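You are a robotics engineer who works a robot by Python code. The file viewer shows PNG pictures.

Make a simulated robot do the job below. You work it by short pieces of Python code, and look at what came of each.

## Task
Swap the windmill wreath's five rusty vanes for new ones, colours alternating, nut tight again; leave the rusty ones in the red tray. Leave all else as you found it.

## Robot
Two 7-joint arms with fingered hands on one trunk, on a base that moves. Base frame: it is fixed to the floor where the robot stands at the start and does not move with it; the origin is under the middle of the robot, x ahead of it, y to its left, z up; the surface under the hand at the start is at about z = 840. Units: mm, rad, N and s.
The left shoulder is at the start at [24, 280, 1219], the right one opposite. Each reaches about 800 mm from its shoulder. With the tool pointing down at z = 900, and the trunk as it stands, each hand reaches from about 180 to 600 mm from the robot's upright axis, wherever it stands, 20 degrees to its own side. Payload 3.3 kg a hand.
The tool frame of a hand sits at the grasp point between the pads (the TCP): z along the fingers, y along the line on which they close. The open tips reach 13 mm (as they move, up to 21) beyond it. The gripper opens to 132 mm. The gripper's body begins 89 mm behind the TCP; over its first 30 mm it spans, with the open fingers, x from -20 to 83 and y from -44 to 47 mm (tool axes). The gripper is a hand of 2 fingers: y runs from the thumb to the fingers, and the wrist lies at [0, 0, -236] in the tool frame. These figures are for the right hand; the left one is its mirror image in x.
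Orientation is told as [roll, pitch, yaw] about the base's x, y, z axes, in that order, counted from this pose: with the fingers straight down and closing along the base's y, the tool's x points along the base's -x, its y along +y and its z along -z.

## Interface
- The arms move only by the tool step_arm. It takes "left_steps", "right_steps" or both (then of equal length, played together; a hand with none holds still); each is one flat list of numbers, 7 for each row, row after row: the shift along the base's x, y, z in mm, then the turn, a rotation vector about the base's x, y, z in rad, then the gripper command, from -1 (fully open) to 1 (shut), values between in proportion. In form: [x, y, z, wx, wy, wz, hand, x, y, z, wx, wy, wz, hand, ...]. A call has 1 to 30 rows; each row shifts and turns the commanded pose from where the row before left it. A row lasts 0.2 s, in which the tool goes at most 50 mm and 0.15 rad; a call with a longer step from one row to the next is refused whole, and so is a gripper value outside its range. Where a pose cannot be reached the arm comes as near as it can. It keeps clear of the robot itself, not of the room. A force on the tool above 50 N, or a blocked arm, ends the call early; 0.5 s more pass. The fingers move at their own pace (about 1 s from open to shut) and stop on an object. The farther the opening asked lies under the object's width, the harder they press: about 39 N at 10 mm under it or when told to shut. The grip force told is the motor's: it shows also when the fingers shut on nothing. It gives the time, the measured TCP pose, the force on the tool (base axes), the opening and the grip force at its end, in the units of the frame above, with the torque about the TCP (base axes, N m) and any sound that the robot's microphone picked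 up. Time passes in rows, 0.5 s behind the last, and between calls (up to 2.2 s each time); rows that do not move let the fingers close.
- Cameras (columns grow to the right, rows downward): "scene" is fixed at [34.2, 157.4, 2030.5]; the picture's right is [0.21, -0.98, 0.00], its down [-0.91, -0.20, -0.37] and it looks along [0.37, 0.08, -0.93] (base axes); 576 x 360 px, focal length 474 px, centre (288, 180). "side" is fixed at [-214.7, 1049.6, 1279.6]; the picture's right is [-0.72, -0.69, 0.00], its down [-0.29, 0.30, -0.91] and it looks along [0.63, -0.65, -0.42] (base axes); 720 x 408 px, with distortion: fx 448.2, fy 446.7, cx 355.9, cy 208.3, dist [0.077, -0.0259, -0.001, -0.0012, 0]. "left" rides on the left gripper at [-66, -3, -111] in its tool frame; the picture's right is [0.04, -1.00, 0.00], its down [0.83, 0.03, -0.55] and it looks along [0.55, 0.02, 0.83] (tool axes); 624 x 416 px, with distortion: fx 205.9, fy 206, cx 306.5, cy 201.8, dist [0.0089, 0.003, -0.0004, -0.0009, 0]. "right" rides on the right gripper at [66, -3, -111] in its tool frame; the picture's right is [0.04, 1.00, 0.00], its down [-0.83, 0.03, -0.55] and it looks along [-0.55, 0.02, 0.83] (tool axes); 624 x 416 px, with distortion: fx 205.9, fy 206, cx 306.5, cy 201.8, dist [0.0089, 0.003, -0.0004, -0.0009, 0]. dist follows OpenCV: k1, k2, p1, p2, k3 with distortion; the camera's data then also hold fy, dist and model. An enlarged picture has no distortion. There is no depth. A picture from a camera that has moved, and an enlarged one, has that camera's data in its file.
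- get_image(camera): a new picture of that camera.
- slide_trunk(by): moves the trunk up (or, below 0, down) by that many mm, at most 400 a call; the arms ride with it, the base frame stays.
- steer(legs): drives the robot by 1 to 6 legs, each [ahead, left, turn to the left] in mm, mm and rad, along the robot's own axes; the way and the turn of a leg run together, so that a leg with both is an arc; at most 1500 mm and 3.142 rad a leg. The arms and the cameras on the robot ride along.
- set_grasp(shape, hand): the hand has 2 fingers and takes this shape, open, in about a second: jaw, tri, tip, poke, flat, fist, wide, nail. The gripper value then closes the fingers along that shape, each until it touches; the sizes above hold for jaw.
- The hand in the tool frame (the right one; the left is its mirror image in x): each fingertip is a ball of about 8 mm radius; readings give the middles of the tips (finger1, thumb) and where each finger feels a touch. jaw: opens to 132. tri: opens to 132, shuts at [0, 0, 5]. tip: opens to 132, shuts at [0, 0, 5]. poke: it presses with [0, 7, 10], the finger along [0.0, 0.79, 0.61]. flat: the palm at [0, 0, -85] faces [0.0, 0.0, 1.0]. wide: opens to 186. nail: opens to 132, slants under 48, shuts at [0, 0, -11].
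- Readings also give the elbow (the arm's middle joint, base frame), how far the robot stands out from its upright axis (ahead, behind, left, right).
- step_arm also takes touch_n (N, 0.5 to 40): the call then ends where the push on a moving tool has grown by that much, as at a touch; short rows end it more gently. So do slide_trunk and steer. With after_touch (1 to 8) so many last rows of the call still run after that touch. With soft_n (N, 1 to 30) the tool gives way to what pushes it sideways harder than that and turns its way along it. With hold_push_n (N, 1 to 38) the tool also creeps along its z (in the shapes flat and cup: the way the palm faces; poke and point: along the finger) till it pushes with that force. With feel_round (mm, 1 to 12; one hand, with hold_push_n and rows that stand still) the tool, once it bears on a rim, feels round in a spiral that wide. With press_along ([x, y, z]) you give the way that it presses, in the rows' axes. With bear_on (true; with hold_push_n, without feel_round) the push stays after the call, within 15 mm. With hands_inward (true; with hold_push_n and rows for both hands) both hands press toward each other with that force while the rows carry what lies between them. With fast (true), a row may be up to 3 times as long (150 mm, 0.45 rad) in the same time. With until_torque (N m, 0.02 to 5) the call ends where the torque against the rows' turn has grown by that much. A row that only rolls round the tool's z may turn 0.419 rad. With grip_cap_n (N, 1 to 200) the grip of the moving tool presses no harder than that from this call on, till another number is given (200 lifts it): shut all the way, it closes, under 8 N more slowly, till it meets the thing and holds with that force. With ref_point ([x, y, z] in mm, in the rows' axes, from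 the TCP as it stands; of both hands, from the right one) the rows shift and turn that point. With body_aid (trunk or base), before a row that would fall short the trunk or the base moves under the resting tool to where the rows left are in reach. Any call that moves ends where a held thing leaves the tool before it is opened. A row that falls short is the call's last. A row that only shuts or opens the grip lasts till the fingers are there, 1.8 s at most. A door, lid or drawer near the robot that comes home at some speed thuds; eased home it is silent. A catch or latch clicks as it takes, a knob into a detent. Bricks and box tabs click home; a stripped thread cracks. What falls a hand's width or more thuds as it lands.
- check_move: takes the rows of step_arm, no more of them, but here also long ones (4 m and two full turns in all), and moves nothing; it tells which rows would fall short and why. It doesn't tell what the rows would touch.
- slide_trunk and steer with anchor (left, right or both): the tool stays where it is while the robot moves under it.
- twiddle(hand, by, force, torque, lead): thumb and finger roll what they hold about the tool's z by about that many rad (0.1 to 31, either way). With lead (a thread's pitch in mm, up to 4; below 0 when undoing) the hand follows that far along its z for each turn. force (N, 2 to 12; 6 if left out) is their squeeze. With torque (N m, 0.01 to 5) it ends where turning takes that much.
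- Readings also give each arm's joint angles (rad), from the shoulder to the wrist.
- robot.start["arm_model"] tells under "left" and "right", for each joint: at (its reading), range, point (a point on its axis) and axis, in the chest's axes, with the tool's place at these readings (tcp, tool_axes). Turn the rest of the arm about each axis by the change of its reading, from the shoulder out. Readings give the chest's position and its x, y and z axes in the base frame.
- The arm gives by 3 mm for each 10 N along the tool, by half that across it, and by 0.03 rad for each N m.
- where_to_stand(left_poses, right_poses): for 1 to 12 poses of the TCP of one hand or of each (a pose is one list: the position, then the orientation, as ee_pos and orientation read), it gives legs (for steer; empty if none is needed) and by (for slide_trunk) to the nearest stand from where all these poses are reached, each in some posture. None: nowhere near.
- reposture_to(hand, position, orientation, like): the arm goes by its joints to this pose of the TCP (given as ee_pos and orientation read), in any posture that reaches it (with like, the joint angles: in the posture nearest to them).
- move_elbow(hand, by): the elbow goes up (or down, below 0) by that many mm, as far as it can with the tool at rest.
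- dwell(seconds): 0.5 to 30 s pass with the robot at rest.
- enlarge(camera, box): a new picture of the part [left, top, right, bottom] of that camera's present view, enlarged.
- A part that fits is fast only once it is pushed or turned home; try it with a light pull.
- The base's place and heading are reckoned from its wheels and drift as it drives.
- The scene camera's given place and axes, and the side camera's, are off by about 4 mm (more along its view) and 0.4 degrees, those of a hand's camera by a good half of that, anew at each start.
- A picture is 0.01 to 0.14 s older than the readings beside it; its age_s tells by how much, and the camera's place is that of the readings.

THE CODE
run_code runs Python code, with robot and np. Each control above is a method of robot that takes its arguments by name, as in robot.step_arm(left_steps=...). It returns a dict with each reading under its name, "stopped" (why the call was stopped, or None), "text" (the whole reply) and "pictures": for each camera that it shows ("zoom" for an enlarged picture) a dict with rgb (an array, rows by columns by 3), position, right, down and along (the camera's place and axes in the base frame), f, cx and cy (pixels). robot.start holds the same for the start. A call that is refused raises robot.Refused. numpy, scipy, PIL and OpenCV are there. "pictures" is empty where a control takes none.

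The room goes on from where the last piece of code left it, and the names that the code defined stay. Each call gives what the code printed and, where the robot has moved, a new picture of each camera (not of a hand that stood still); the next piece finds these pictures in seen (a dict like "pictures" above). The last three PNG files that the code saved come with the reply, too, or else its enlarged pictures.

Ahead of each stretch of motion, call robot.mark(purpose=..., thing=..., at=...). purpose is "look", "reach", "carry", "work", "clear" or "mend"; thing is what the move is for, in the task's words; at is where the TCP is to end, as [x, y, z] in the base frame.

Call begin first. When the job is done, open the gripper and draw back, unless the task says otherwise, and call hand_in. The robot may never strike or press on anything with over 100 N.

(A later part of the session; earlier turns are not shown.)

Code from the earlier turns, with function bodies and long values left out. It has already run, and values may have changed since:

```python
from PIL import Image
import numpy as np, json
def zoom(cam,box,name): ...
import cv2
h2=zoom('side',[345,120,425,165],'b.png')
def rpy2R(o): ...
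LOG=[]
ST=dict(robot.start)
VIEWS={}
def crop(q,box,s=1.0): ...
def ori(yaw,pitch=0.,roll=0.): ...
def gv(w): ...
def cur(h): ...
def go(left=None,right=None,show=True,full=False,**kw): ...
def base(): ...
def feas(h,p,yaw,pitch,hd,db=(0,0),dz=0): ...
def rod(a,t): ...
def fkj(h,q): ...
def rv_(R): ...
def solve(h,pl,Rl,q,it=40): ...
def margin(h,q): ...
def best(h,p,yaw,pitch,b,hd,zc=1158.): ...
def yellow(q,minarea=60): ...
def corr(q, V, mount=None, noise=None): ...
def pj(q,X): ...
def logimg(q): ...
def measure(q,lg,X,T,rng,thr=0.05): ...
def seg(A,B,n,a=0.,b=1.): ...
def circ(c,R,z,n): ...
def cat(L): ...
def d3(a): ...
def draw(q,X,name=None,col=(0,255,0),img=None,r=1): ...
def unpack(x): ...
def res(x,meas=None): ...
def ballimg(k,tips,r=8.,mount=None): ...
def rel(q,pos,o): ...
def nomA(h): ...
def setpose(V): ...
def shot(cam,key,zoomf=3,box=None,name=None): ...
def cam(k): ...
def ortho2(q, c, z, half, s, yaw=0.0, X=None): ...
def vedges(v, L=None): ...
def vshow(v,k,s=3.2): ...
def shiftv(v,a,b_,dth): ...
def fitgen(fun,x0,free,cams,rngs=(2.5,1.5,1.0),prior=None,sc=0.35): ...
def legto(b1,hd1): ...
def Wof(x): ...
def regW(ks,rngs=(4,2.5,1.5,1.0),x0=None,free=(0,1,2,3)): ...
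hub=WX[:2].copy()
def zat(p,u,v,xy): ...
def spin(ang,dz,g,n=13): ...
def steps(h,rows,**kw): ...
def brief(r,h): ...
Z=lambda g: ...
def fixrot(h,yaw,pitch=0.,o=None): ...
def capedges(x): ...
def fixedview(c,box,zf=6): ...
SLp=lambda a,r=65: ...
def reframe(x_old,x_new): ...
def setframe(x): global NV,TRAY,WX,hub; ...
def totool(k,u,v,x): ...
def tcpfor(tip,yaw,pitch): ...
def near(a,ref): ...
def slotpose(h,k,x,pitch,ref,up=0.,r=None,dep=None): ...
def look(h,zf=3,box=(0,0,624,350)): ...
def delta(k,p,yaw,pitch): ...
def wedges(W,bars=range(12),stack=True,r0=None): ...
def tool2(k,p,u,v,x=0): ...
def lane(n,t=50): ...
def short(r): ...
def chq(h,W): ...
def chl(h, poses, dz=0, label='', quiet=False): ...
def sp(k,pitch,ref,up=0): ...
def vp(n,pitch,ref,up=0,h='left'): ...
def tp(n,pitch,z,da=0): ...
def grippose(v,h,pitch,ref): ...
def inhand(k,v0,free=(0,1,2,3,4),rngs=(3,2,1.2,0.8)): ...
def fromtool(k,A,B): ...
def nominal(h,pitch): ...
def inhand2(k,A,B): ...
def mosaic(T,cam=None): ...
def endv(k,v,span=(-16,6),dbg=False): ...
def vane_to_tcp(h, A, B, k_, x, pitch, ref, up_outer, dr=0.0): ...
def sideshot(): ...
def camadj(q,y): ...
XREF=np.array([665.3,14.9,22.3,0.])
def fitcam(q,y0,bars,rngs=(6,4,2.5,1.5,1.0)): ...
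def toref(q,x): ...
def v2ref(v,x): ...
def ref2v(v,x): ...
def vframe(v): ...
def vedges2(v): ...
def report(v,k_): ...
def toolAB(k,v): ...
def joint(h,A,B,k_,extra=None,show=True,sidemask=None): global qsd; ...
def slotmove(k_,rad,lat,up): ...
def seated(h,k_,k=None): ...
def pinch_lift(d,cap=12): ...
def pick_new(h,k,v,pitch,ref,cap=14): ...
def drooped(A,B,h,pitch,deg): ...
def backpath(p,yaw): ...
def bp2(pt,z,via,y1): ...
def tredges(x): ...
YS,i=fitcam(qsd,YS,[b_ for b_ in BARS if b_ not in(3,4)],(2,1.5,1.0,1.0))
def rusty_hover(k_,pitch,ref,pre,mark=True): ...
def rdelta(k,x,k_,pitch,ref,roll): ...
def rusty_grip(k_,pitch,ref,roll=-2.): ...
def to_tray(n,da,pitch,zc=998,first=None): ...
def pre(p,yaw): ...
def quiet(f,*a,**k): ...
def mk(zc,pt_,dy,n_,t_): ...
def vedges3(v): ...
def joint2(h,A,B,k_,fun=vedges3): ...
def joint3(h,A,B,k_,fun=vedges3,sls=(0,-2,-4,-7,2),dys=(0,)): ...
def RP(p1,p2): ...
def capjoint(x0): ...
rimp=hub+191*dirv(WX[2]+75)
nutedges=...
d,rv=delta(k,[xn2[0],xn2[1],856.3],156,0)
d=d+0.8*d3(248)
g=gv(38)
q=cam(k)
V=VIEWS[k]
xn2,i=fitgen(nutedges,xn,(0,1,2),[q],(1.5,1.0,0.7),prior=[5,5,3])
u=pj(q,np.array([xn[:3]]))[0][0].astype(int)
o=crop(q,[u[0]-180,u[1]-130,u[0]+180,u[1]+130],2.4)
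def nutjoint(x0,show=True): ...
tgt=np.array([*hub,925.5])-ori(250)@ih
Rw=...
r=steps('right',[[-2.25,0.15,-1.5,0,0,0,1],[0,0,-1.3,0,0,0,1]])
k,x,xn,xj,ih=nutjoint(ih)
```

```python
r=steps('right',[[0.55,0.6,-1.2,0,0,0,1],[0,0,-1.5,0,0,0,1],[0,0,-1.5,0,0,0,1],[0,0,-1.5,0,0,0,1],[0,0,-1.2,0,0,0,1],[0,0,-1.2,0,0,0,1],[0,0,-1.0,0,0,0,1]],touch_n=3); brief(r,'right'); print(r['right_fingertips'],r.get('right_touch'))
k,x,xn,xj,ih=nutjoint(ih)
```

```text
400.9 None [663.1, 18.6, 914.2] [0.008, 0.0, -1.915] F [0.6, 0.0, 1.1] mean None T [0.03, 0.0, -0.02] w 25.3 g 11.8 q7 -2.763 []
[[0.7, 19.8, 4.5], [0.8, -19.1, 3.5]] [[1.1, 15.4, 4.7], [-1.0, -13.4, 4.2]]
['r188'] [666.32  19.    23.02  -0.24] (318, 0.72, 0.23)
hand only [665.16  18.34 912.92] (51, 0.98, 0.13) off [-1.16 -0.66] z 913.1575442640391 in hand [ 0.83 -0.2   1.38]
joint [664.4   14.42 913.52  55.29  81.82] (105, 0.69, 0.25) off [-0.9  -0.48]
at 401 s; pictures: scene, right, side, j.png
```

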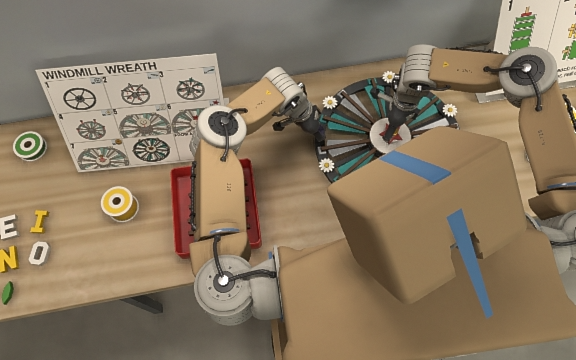

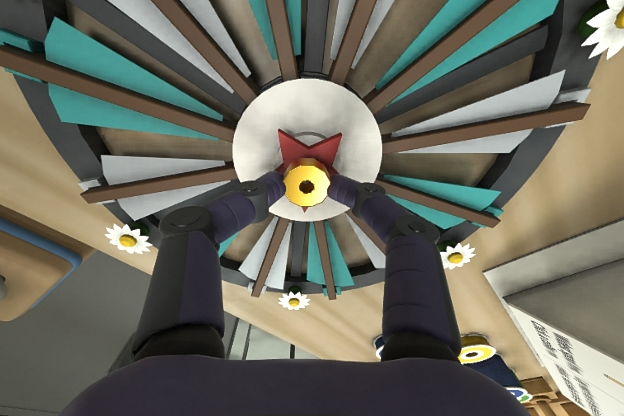

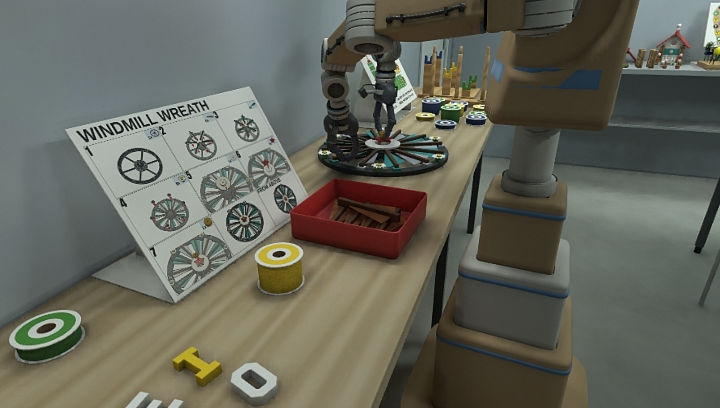

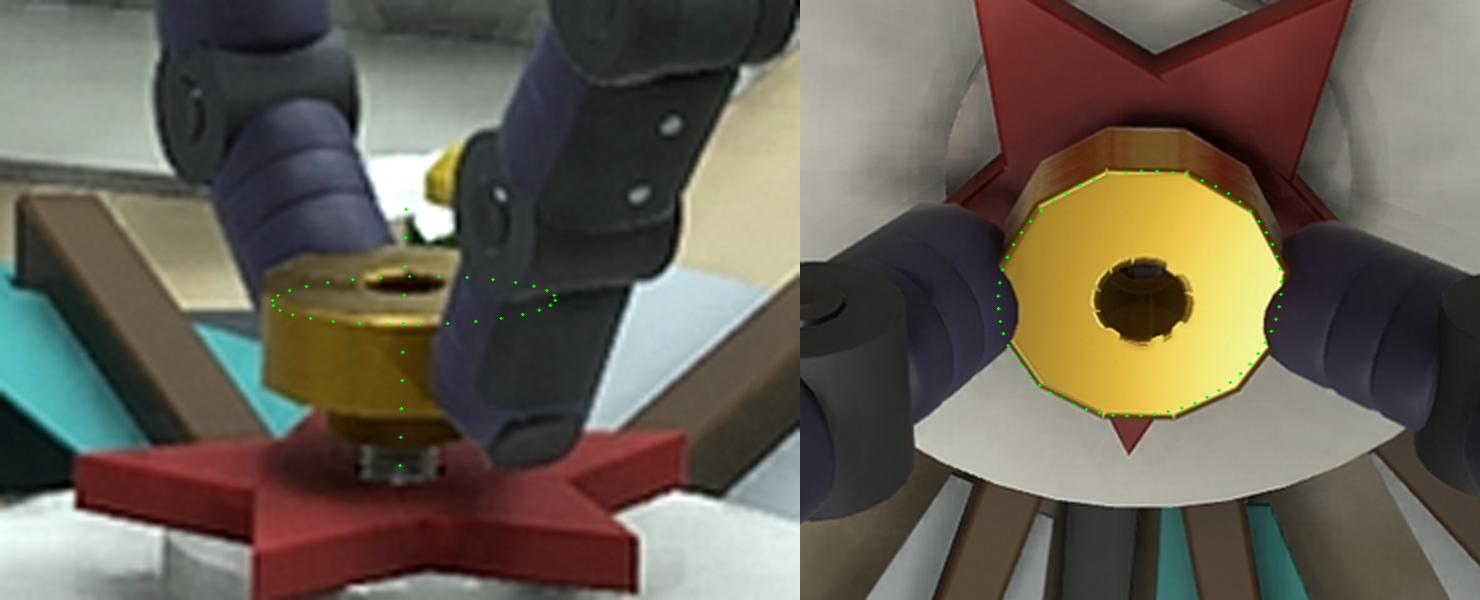

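```python
robot.mark(purpose='work',thing='wreath',at=[*rimp,870.5])
r=steps('left',[[0,0,-4,0,0,0,1],[0,0,-3,0,0,0,1],Z(1),Z(1),Z(1)],hold_push_n=8,press_along=[0,0,-1],bear_on=True); brief(r,'left'); print(r.get('left_touch'),r.get('left_still pressing with'))
robot.mark(purpose='work',thing='nut',at=[*hub,913])
rows=[[0,0,0,0,0,-a_,1] for a_ in [0.2,0.3]+[0.4]*13]
r=steps('right',rows,hold_push_n=3,until_torque=0.25); brief(r,'right'); print(r['right_fingertips'],r.get('right_touch'),r.get('left_still pressing with'))
def nutz(name='j.png'):
    qsr=camadj(fixedview('side',[362,120,402,150],6),YS)
    u=pj(qsr,np.array([[*XREF[:2],905.]]))[0][0]; l,t=max(0,int(u[0]-75)),max(0,int(u[1]-55)); o=crop(qsr,[l,t,l+150,t+100],6.0)
    im=draw(o,np.array([[*XREF[:2],z_] for z_ in(895.3,900.3,905.3,910.3,915.3)]),r=2); Image.fromarray(im).save(name); return qsr
qs1=nutz()
```

```text
402.0 None [640.6, 206.0, 870.8] [-0.005, 0.402, 2.095] F [-1.7, 1.1, 9.3] mean [-1.67, 0.98, 8.52] T [0.03, -0.02, 0.03] w 0.1 g 13.9 q7 -0.354 []
None 8
405.5 None [663.4, 18.6, 912.6] [0.002, -0.003, -1.335] F [2.3, 1.3, 0.9] mean None T [-0.01, -0.01, 0.03] w 24.2 g 11.9 q7 2.686 []
[[-0.2, 21.2, 3.9], [0.3, -17.9, 3.9]] [[0.0, 15.0, 4.0], [-0.6, -11.4, 4.3]] 8
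at 405 s; pictures: scene, right, left, side, j.png
```

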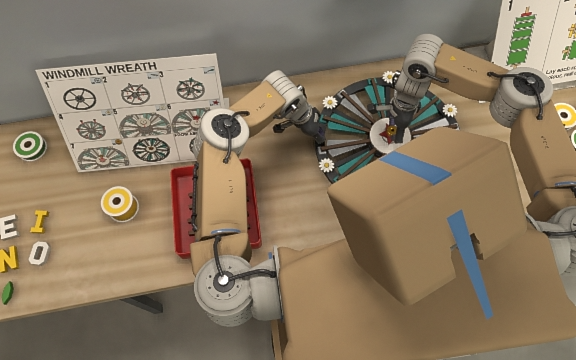

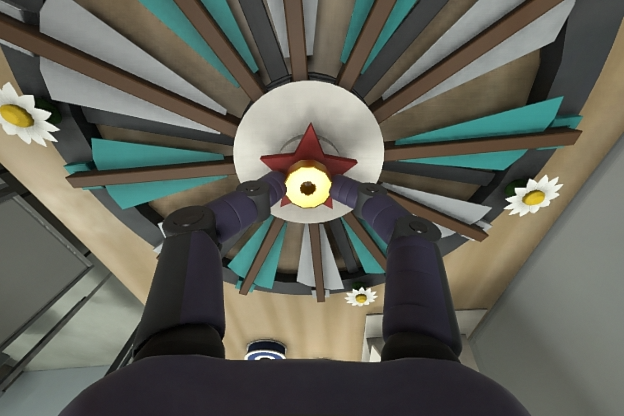

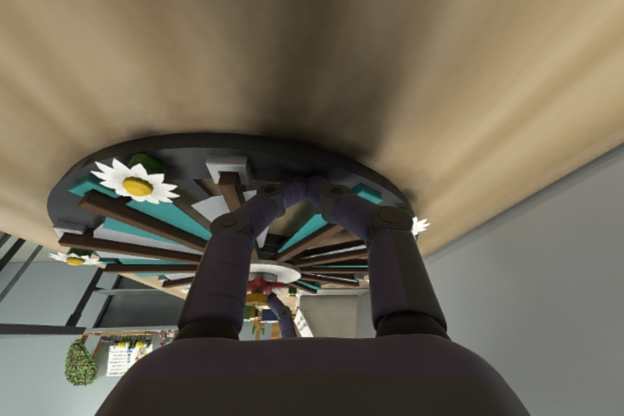

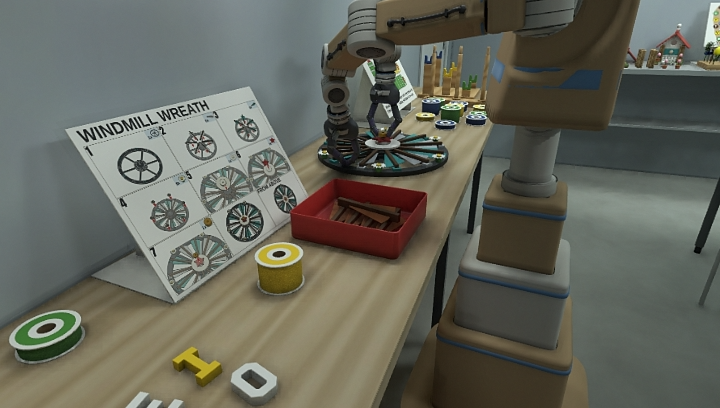

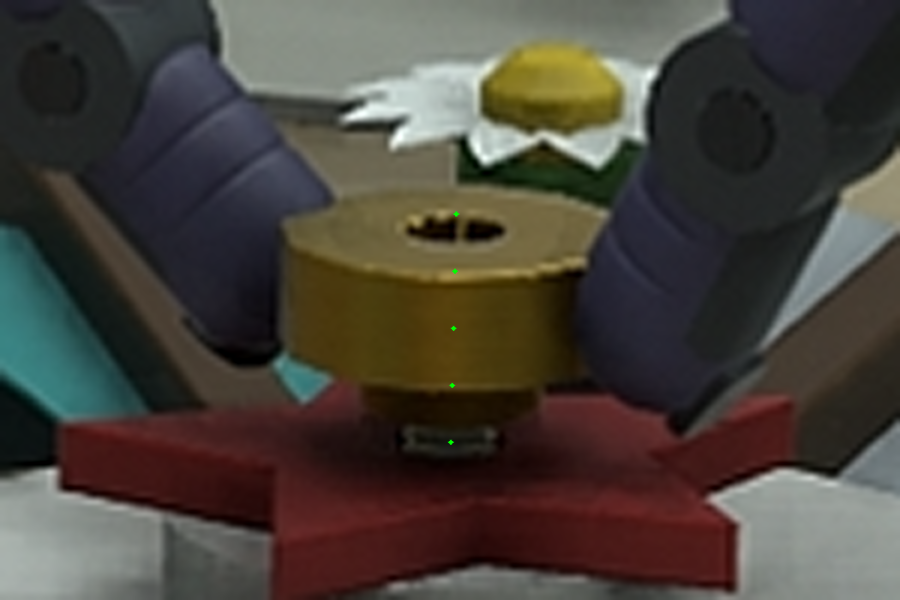

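```python
def stroke(ang=5.6,shift=(0,0),up=0.55,**kw):
    go_=gv(38); n=14
    r=steps('right',[[shift[0],shift[1],0,0,0,0,go_]]+[[0,0,up/n,0,0,ang/n,go_]]*n+[Z(1)],grip_cap_n=12); brief(r,'right')
    if r['stopped']: return r
    r=steps('right',[[0,0,-1.25*ang/2/np.pi/n,0,0,-ang/n,1]]*n,until_torque=0.22); brief(r,'right'); print(r['right_fingertips'],r.get('right_touch'),r.get('left_still pressing with'))
    return r
r=stroke(shift=(0.9,0.2))
if not r['stopped']: r=stroke()
qs1=nutz()
```

```text
410.8 None [662.7, 17.7, 910.3] [0.004, -0.003, -2.018] F [-0.1, 1.4, -0.3] mean None T [0.0, -0.01, -0.02] w 24.1 g 11.7 q7 -2.604 []
414.3 None [664.9, 19.0, 909.9] [0.006, -0.003, -1.335] F [2.8, -0.2, 0.0] mean None T [0.0, 0.02, 0.03] w 23.1 g 11.4 q7 2.782 []
[[0.0, 20.1, 5.3], [-0.2, -17.5, 4.0]] [[0.2, 15.2, 4.6], [0.1, -13.3, 4.3]] 8
419.7 None [664.0, 18.0, 909.0] [0.006, -0.003, -2.022] F [0.6, -1.1, 0.2] mean None T [-0.01, -0.01, 0.0] w 25.5 g 11.8 q7 -2.573 []
423.0 None [664.5, 18.4, 908.8] [0.007, -0.003, -1.34] F [2.0, 2.9, -0.9] mean None T [0.01, 0.04, 0.03] w 23.5 g 12.1 q7 2.796 []
[[0.0, 20.2, 4.0], [0.0, -19.3, 4.7]] [[-0.4, 14.6, 4.2], [0.2, -13.5, 3.6]] 8
at 423 s; pictures: scene, right, side, j.png
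```

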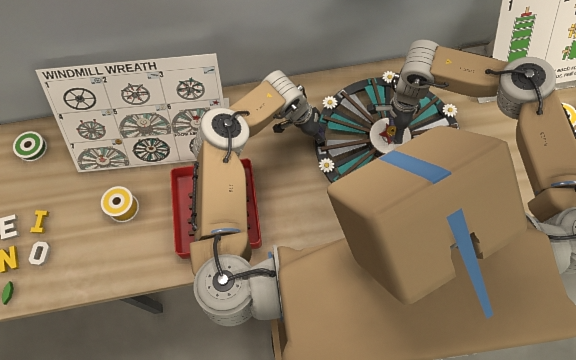

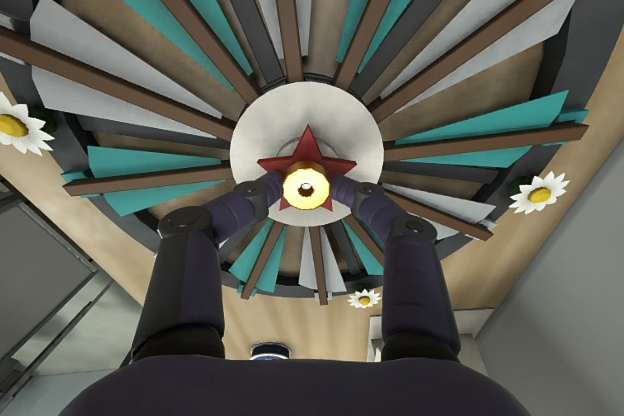

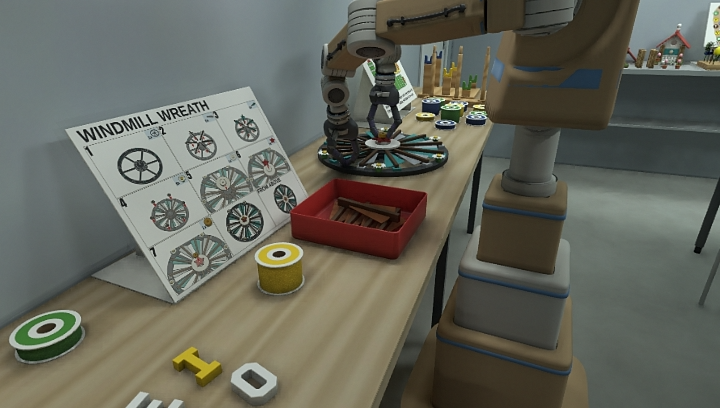

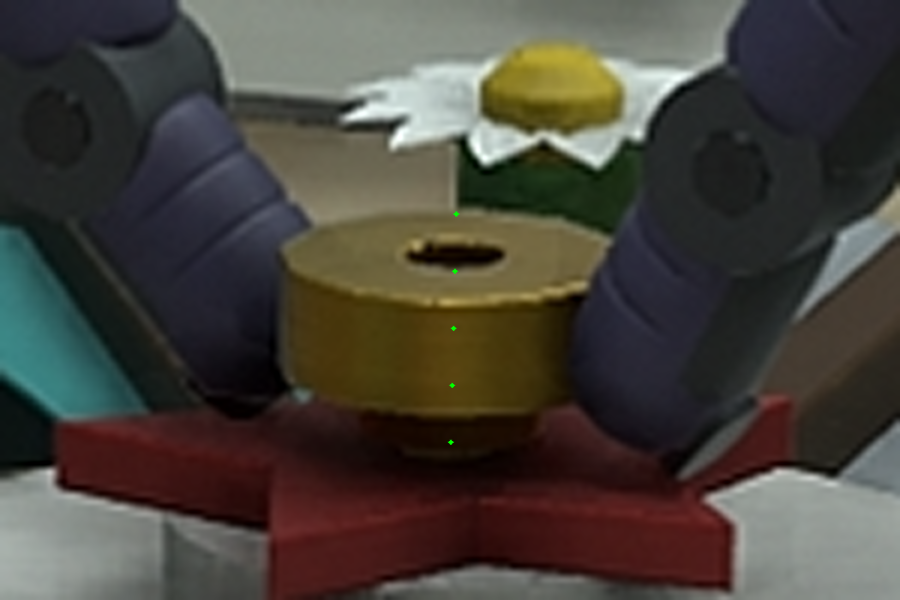

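```python
go_=gv(38); n=14; ang=5.6
r=steps('right',[[0.3,0.3,0,0,0,0,go_],[0,0,2.6,0,0,0.15,go_]]+[[0,0,0,0,0,(ang-0.15)/n,go_]]*n+[Z(1)],grip_cap_n=12); brief(r,'right')
r=steps('right',[[0,0,-1.25*ang/2/np.pi/n,0,0,-ang/n,1]]*n,until_torque=0.22); brief(r,'right'); print(r['right_fingertips'],r.get('right_touch'),r.get('left_still pressing with'))
qs1=nutz()
```

```text
428.6 None [664.6, 18.2, 909.9] [0.002, -0.004, -2.018] F [-1.4, 0.3, 0.6] mean None T [0.02, 0.0, -0.03] w 23.4 g 12.2 q7 -2.594 []
431.9 None [664.2, 18.8, 910.0] [0.007, -0.003, -1.336] F [1.2, 0.2, 1.9] mean None T [0.04, -0.06, 0.06] w 21.9 g 11.9 q7 2.782 []
[[0.0, 20.2, 4.0], [-0.6, -17.9, 5.4]] [[-0.3, 15.3, 5.0], [-0.5, -13.2, 4.7]] 8
at 432 s; pictures: scene, side, j.png
```

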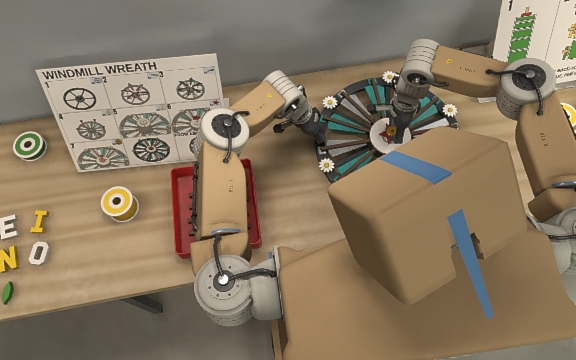

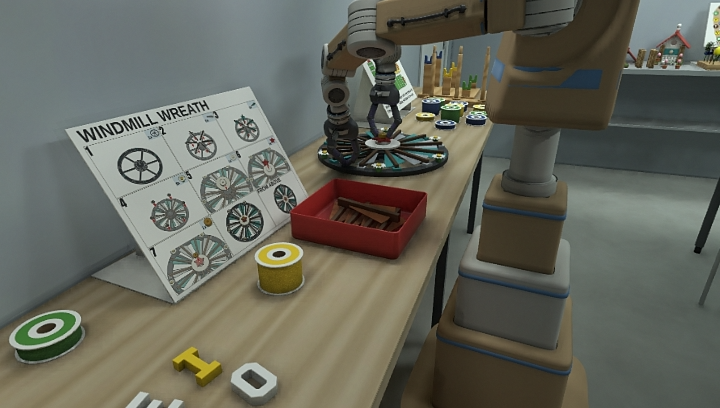

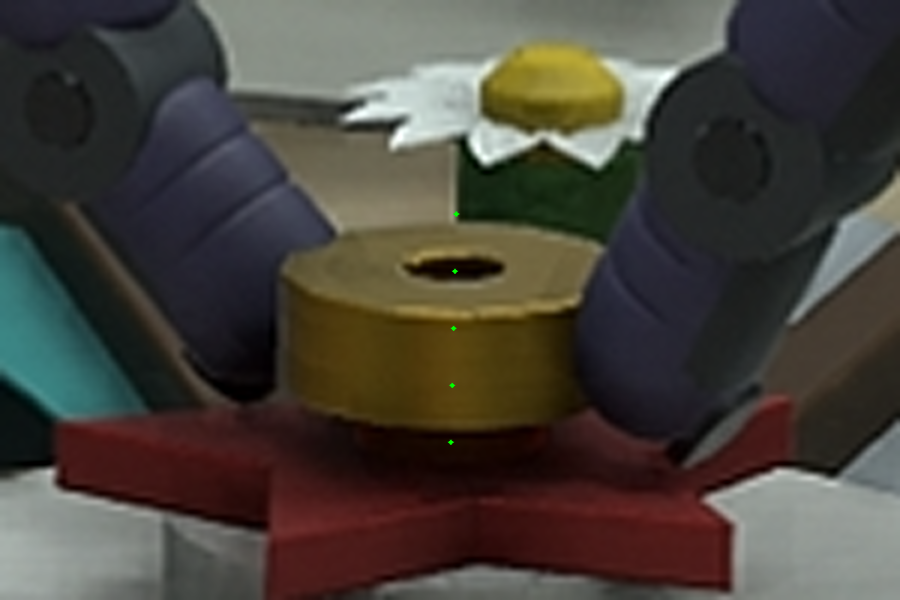

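```python
n=9; ang=3.665
r=steps('right',[[0,0,0,0,0,0,go_],[0,0,0.7,0,0,0.1,go_]]+[[0,0,0,0,0,(ang-0.1)/n,go_]]*n+[Z(1),Z(1),Z(1)],grip_cap_n=20); brief(r,'right'); print(r['right_fingertips'],r.get('right_touch'))
y_start=cur('right')[3]
r=steps('right',[[0,0,-0.02,0,0,-0.12,1]]*29,until_torque=0.25); brief(r,'right'); print(r['right_fingertips'],r.get('right_touch'),r.get('left_still pressing with'))
print(r['text'][:600]); print('turned',np.degrees(r['right_orientation'][2])-y_start)
qs1=nutz()
```

```text
436.7 None [665.4, 20.2, 908.9] [0.008, -0.003, 2.331] F [1.7, 1.3, -0.3] mean [1.45, 1.41, -0.05] T [-0.01, -0.01, 0.02] w 23.8 g 19.6 q7 -0.686 []
[[0.1, 18.2, 4.9], [0.6, -20.3, 5.1]] [[-0.6, 12.7, 4.9], [1.2, -15.4, 3.7]]
442.9 None [665.9, 19.8, 908.6] [0.006, 0.001, -1.145] F [2.1, 0.4, -0.6] mean None T [0.02, -0.03, 0.32] w 23.4 g 19.7 q7 2.62 []
[[-0.1, 20.7, 4.8], [-0.5, -19.0, 4.4]] [[-1.1, 14.7, 5.0], [1.4, -14.0, 3.5]] 8
clock: 442.9
left_ee_pos: [639.3, 207.0, 870.5]
left_orientation: [-0.006, 0.406, 2.094]
left_wrist_force: [-1.3, 0.6, 8.1]
left_still pressing with: 8
left_torque: [0.02, -0.03, -0.02]
left_width: 0.1
left_grip_force: 13.8
left_shape: jaw
left_fingertips: [[-0.2, 5.2, 6.0], [-0.3, -5.9, 4.2]]
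left_joint angles: [1.452, 0.063, -1.972, 0.986, -0.773, 0.262, -0.361]
left_elbow: [392.3, 365.3, 1233.3]
right_ee_pos: [665.9, 19.8, 908.6]
right_orientation: [0.006, 0.001, -1.145]
right_wrist_force: [2.1, 0.4, -0.6]
right_torque: [0.02, -0.03, 0.32]
right_width: 23.4
right_grip_force: 19.7
right_shap
turned -199.16012958747416
at 443 s; pictures: scene, right, side, j.png
```

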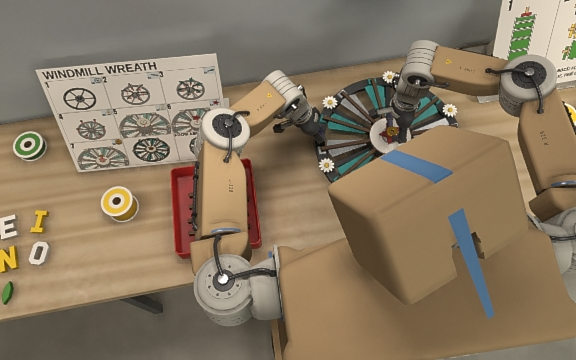

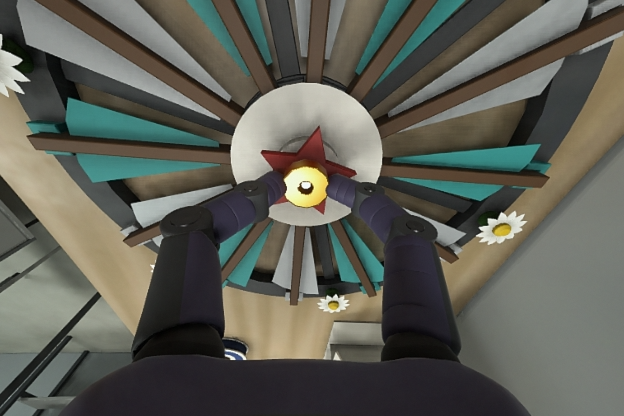

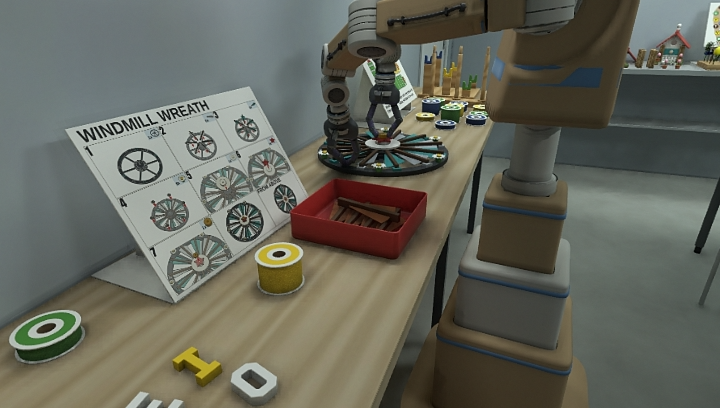

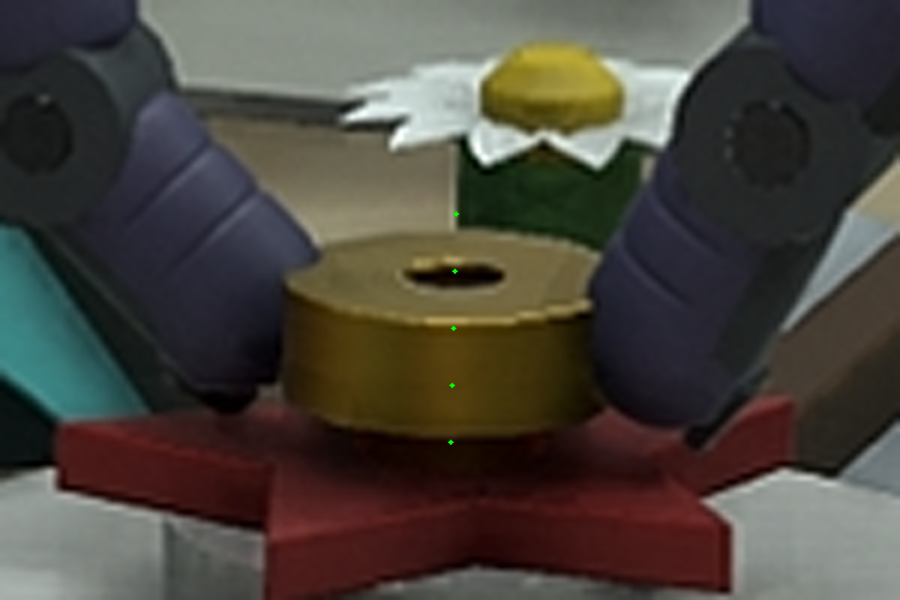

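```python
for L_ in LOG:
    if 18.5<L_['clock']<84: print(L_['clock'],L_.get('stopped'),L_['right_torque'],[l for l in L_['text'].split('\n') if not l.startswith(('left_','right_','clock','chest','trunk','robot','stands'))])
print([l for l in LOG[-1]['text'].split('\n') if not l.startswith(('left_','right_','clock','chest','trunk','robot','stands'))])
for n,v_ in list(globals().items()):
    if isinstance(v_,dict) and 'rgb' in v_ and 'position' in v_ and abs(v_['position'][2]-1280)<12: print(n,v_['rgb'].shape,round(v_['f']),np.round(pj(v_,np.array([[665,18,910.]]))[0][0]))
    if isinstance(v_,list) and v_ and isinstance(v_[0],dict) and 'rgb' in v_[0]: print('list',n,len(v_),v_[0]['position'],round(v_[0]['f']))
    if isinstance(v_,dict) and v_ and all(isinstance(w,dict) for w in v_.values()) and any('rgb' in w for w in v_.values()): print('dict',n,list(v_)[:8])
```

```text
19.0 None [0.01, -0.01, -0.1] ["right joints allow a turn about the tool's z of: [1.745, -4.712]"]
21.6 None [0.03, 0.05, -0.05] ["right joints allow a turn about the tool's z of: [1.92, -4.363]"]
83.2 None [-0.01, 0.01, 0.02] ['fingers rolled: -16.581', 'strokes: 6']
["right joints allow a turn about the tool's z of: [0.524, -5.934]"]
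dict seen ['scene', 'right', 'left', 'side']
z3 (411, 720, 3) 804 [695.  94.]
z (411, 720, 3) 4099 [-339.  252.]
dict S0 ['scene', 'right', 'left', 'side']
zs (411, 720, 3) 1960 [ 526. -643.]
zw2 (411, 720, 3) 2158 [351. 123.]
list T_sc 20 [  34.2  157.4 2030.5] 1894
list T_w 6 [  34.2  157.4 2030.5] 2841
h2 (411, 720, 3) 4042 [342. 119.]
f2 (411, 720, 3) 2186 [108. 351.]
f3 (411, 720, 3) 2210 [-231.  567.]
sd (408, 720, 3) 448 [383. 133.]
b (411, 720, 3) 1753 [411.  -8.]
qsd (783, 1373, 3) 2693 [426. 151.]
ps (411, 720, 3) 4610 [134. 132.]
qsr (783, 1373, 3) 2693 [422. 156.]
zs_ (411, 720, 3) 1559 [301. 369.]
qs1 (411, 719, 3) 2704 [122.  83.]
at 443 s; pictures: none, as the robot has not moved
```

```python
now=robot.enlarge(camera='side',box=[350,112,420,157])['pictures']['zoom']
def warp_to(src,dst,box,s):
    l,t,r_,b_=box; uu,vv=np.meshgrid(l+(np.arange((r_-l)*s)+.5)/s,t+(np.arange((b_-t)*s)+.5)/s)
    D=np.array(dst['along'])+((uu-dst['cx'])/dst['f'])[...,None]*np.array(dst['right'])+((vv-dst['cy'])/dst['f'])[...,None]*np.array(dst['down'])
    z=D@np.array(src['along']); u=src['cx']+src['f']*(D@np.array(src['right']))/z; v=src['cy']+src['f']*(D@np.array(src['down']))/z
    return cv2.remap(src['rgb'],(u-.5).astype('float32'),(v-.5).astype('float32'),cv2.INTER_CUBIC)
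u=pj(h2,np.array([[665,18,905.]]))[0][0].astype(int); box=[u[0]-95,u[1]-60,u[0]+95,u[1]+95]
a_=warp_to(h2,h2,box,4); b2=warp_to(now,h2,box,4); im=np.hstack([a_,b2]); im[::40,::6]=(0,255,0); Image.fromarray(im).save('t.png'); print(h2['position'],now['position'])
```

```text
[-214.7 1049.6 1279.6] [-214.7 1049.6 1279.6]
at 443 s; pictures: t.png
```

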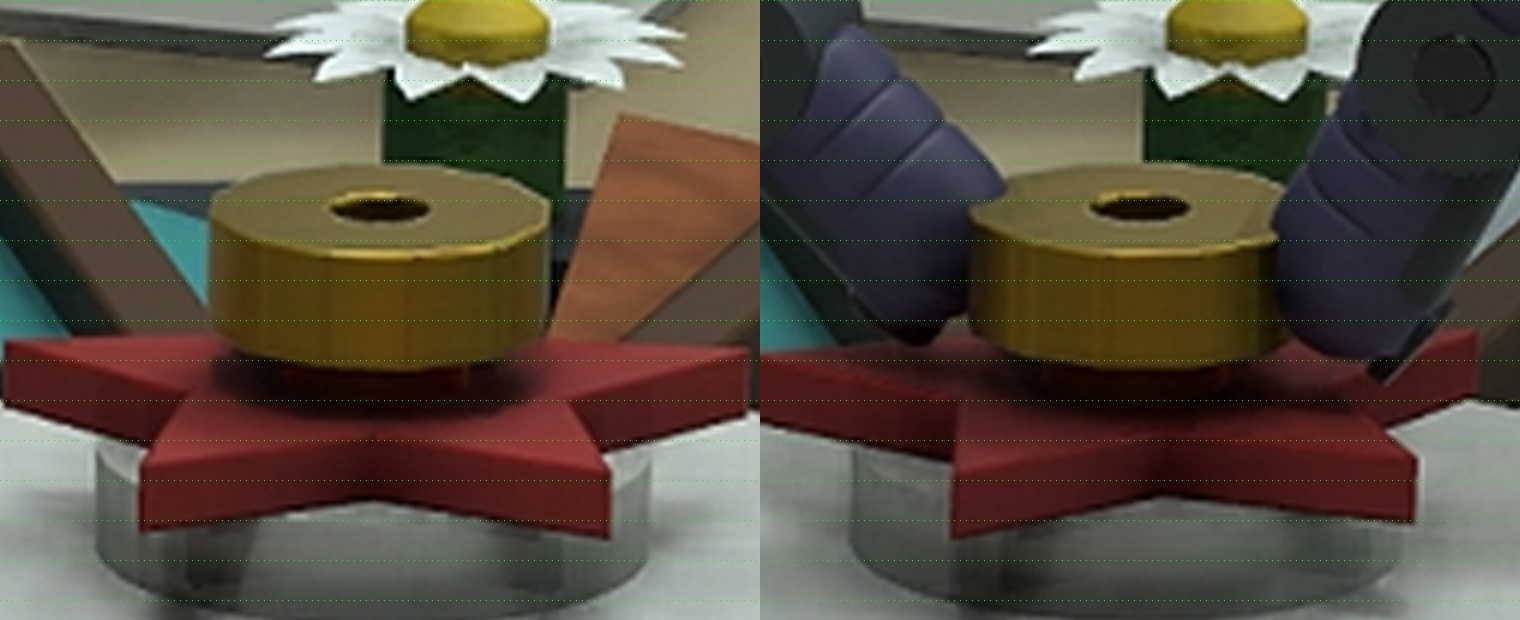

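```python
y_start=ST['right_orientation'][2]
r=steps('right',[[0,0,0,0,0,-0.03,1]]*4+[Z(1),Z(1)],until_torque=0.1); brief(r,'right'); print(r['right_fingertips'],r.get('right_touch'),r.get('left_still pressing with'),'turned',np.degrees(r['right_orientation'][2]-y_start))
print([l for l in r['text'].split('\n') if not l.startswith(('left_','right_','clock','chest','trunk','robot','stands'))])
z=zoom('right',[270,150,345,215],'z1.png')
```

```text
444.5 None [665.9, 19.8, 908.5] [0.007, 0.004, -1.258] F [3.3, 1.5, 0.0] mean [2.61, 1.95, -0.1] T [0.03, -0.04, 0.33] w 23.9 g 20.0 q7 2.723 []
[[-0.1, 20.7, 4.8], [-0.5, -19.0, 4.4]] [[-1.1, 14.9, 5.3], [0.5, -13.2, 4.5]] 8 turned -6.4744230849783015
["right joints allow a turn about the tool's z of: [0.349, -6.109]"]
at 445 s; pictures: scene, right, side, z1.png
```

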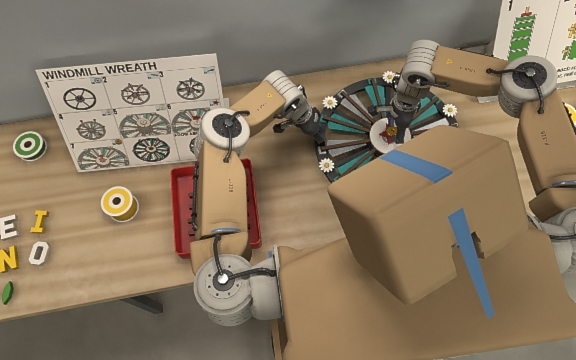

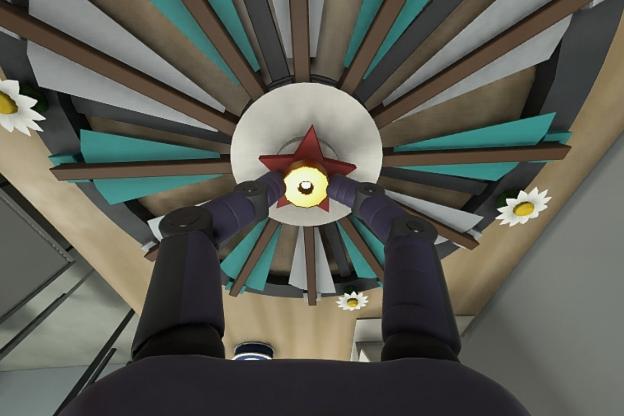

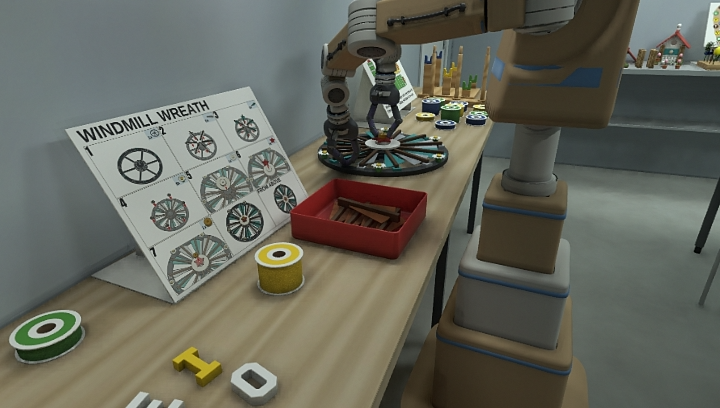

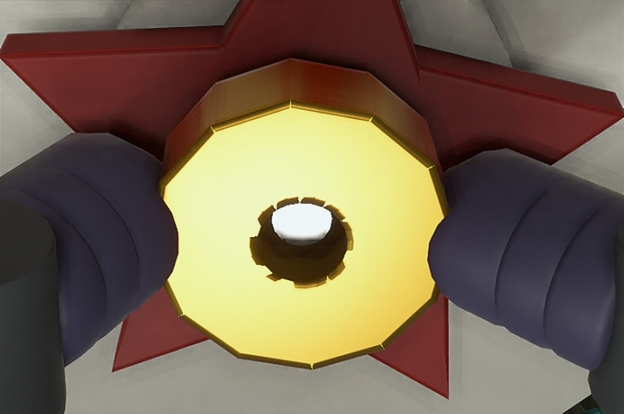

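```python
now2=robot.enlarge(camera='side',box=[350,112,420,157])['pictures']['zoom']
u=pj(h2,np.array([[665,18,905.]]))[0][0].astype(int); box=[u[0]-55,u[1]-30,u[0]+55,u[1]+45]
ims=[warp_to(s_,h2,box,8).astype(float) for s_ in(h2,now,now2)]
ims=[np.clip((im-25)*2.2,0,255).astype('uint8') for im in ims]
im=np.hstack(ims[1:]); im2=np.hstack([ims[0],np.clip(128+3*(ims[2].astype(int)-ims[1]),0,255).astype('uint8')]); im=np.vstack([im,im2]); im[::6,::80]=(0,255,0); Image.fromarray(im).save('t.png')
```

```text
at 445 s; pictures: t.png
```

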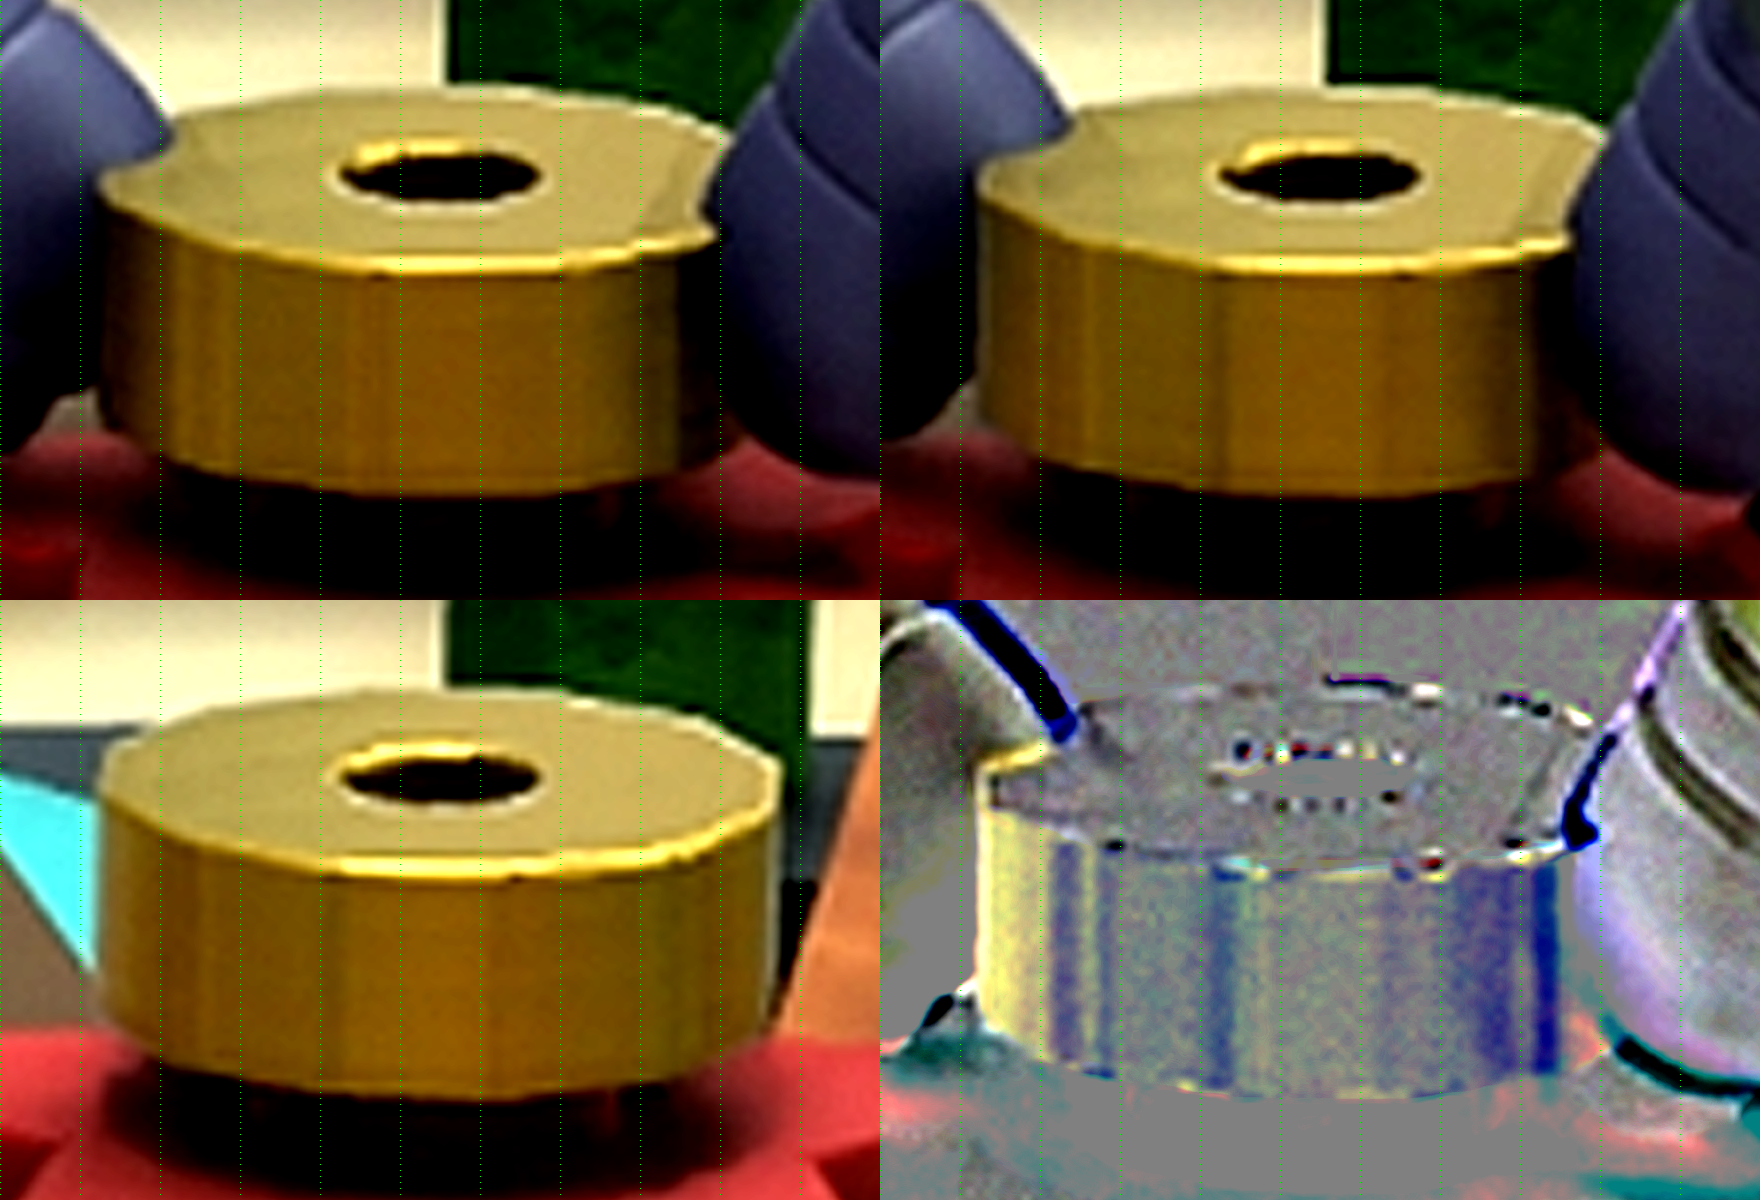

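```python
y_start=ST['right_orientation'][2]
r=steps('right',[[0,0,0,0,0,-0.05,1]]*5+[Z(1),Z(1)],until_torque=0.12); brief(r,'right'); print(r['right_fingertips'],r.get('right_touch'),r.get('left_still pressing with'),'turned',np.degrees(r['right_orientation'][2]-y_start))
print([l for l in r['text'].split('\n') if not l.startswith(('left_','right_','clock','chest','trunk','robot','stands'))])
now3=robot.enlarge(camera='side',box=[350,112,420,157])['pictures']['zoom']
ims=[warp_to(s_,h2,box,8).astype(float) for s_ in(h2,now3)]
ims=[np.clip((im-25)*2.2,0,255).astype('uint8') for im in ims]
im=np.hstack(ims); im[::6,::80]=(0,255,0); im[::40,::8]=(0,255,0); Image.fromarray(im).save('t.png')
```

```text
447.1 None [665.2, 15.9, 908.8] [0.002, -0.003, -1.522] F [0.2, -3.6, -0.4] mean [1.28, -3.61, 0.07] T [-0.04, -0.01, 0.03] w 24.4 g 20.4 q7 2.955 []
[[-0.2, 19.3, 4.6], [-0.5, -19.0, 4.4]] [[1.1, 14.4, 5.5], [2.1, -13.7, 4.0]] 8 turned -15.126085791453734
["right joints allow a turn about the tool's z of: [0.0, -6.283]"]
at 447 s; pictures: scene, right, side, t.png
```

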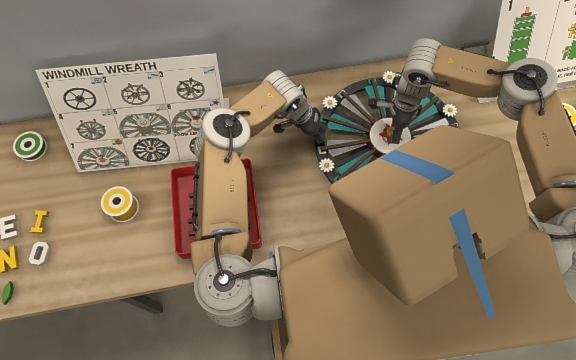

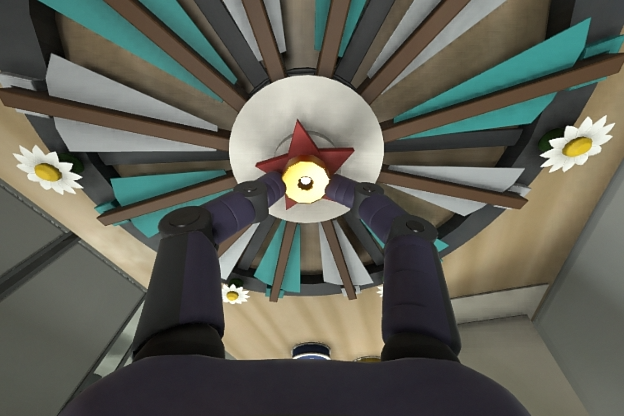

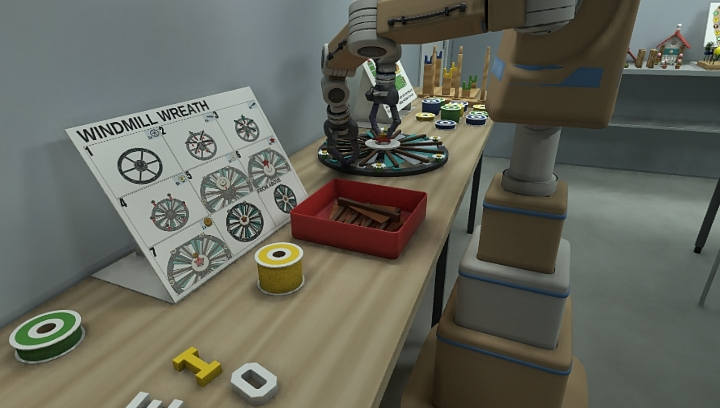

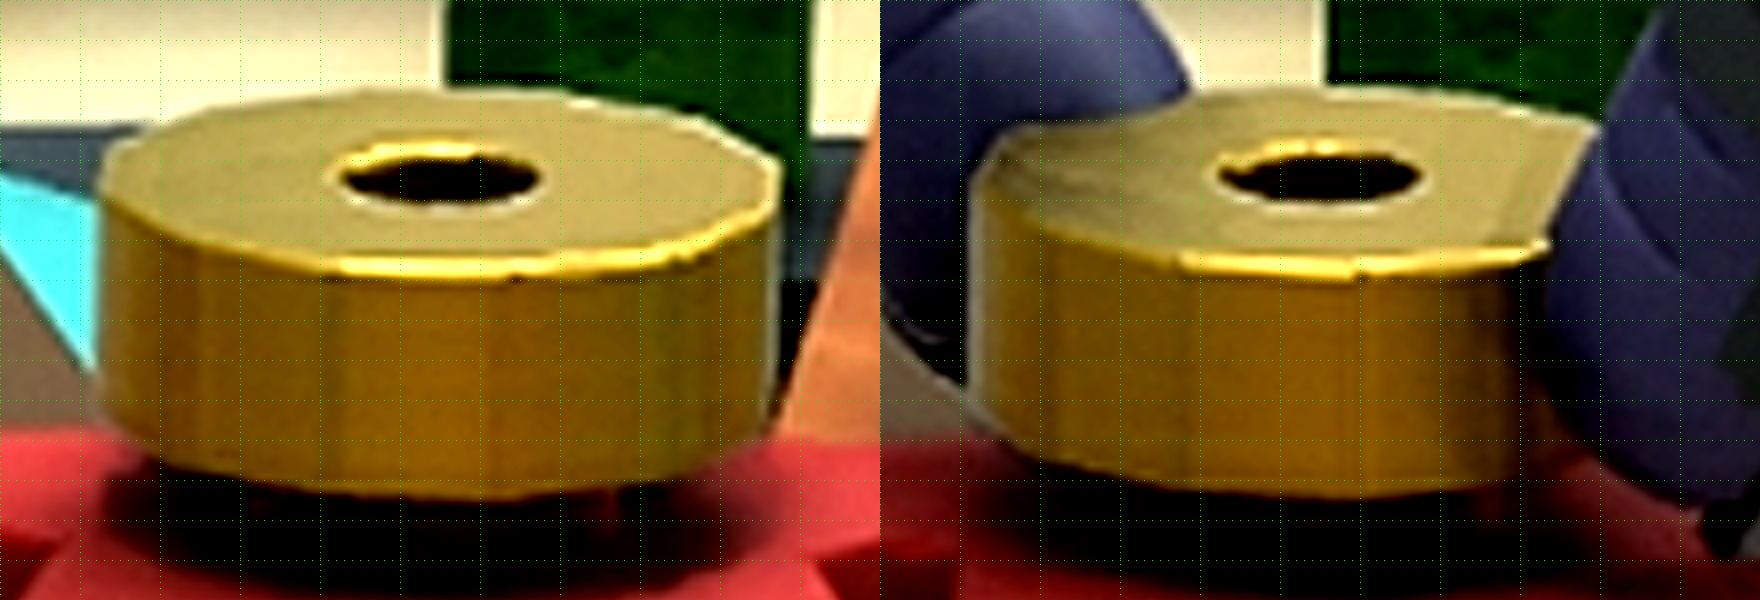

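```python
print(LOG[-1]['text']); print([ (L_['clock'],k_) for L_ in LOG for k_ in L_ if 'sound' in k_ or 'heard' in k_ or 'crack' in k_])
print([L_['clock'] for L_ in LOG if any(w in L_['text'].lower() for w in('sound','heard','crack','thud','click'))])
print([ (L_['clock'],L_['right_joint angles']) for L_ in LOG[-3:]])
z=zoom('right',[270,150,345,215],'z1.png')
```

```text
clock: 447.1
left_ee_pos: [639.4, 206.9, 870.5]
left_orientation: [-0.006, 0.403, 2.095]
left_wrist_force: [-1.1, 0.2, 9.0]
left_mean force: [-0.84, 0.74, 8.01]
left_still pressing with: 8
left_torque: [0.03, -0.04, 0.0]
left_width: 0.1
left_grip_force: 14.2
left_shape: jaw
left_fingertips: [[-0.2, 5.2, 6.0], [-0.3, -5.9, 4.2]]
left_joint angles: [1.452, 0.061, -1.974, 0.983, -0.775, 0.264, -0.361]
left_elbow: [392.3, 365.3, 1233.3]
right_ee_pos: [665.2, 15.9, 908.8]
right_orientation: [0.002, -0.003, -1.522]
right_wrist_force: [0.2, -3.6, -0.4]
right_mean force: [1.28, -3.61, 0.07]
right_torque: [-0.04, -0.01, 0.03]
right_width: 24.4
right_grip_force: 20.4
right_shape: tip
right_fingertips: [[-0.2, 19.3, 4.6], [-0.5, -19.0, 4.4]]
right_touch: [[1.1, 14.4, 5.5], [2.1, -13.7, 4.0]]
right_joint angles: [1.56, 0.169, -1.827, 1.23, -1.321, 0.058, 2.955]
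right_elbow: [597.4, -168.9, 1266.8]
right joints allow a turn about the tool's z of: [0.0, -6.283]
trunk travel left (down, up): [-558.0, 203.0]
robot x, y, heading: [197.4, 4.6, 0.358]
stands out: [536.0, 310.0, 346.0, 374.0]
chest position: [205.5, 5.3, 1278.6]
chest axes: [[0.9357, 0.3525, -0.0131], [-0.3525, 0.9358, 0.0007], [0.0125, 0.004, 0.9999]]
[]
[]
[(442.9, [1.6, 0.161, -1.909, 1.26, -1.251, 0.113, 2.62]), (444.5, [1.588, 0.168, -1.881, 1.26, -1.269, 0.091, 2.723]), (447.1, [1.56, 0.169, -1.827, 1.23, -1.321, 0.058, 2.955])]
at 447 s; pictures: z1.png
```

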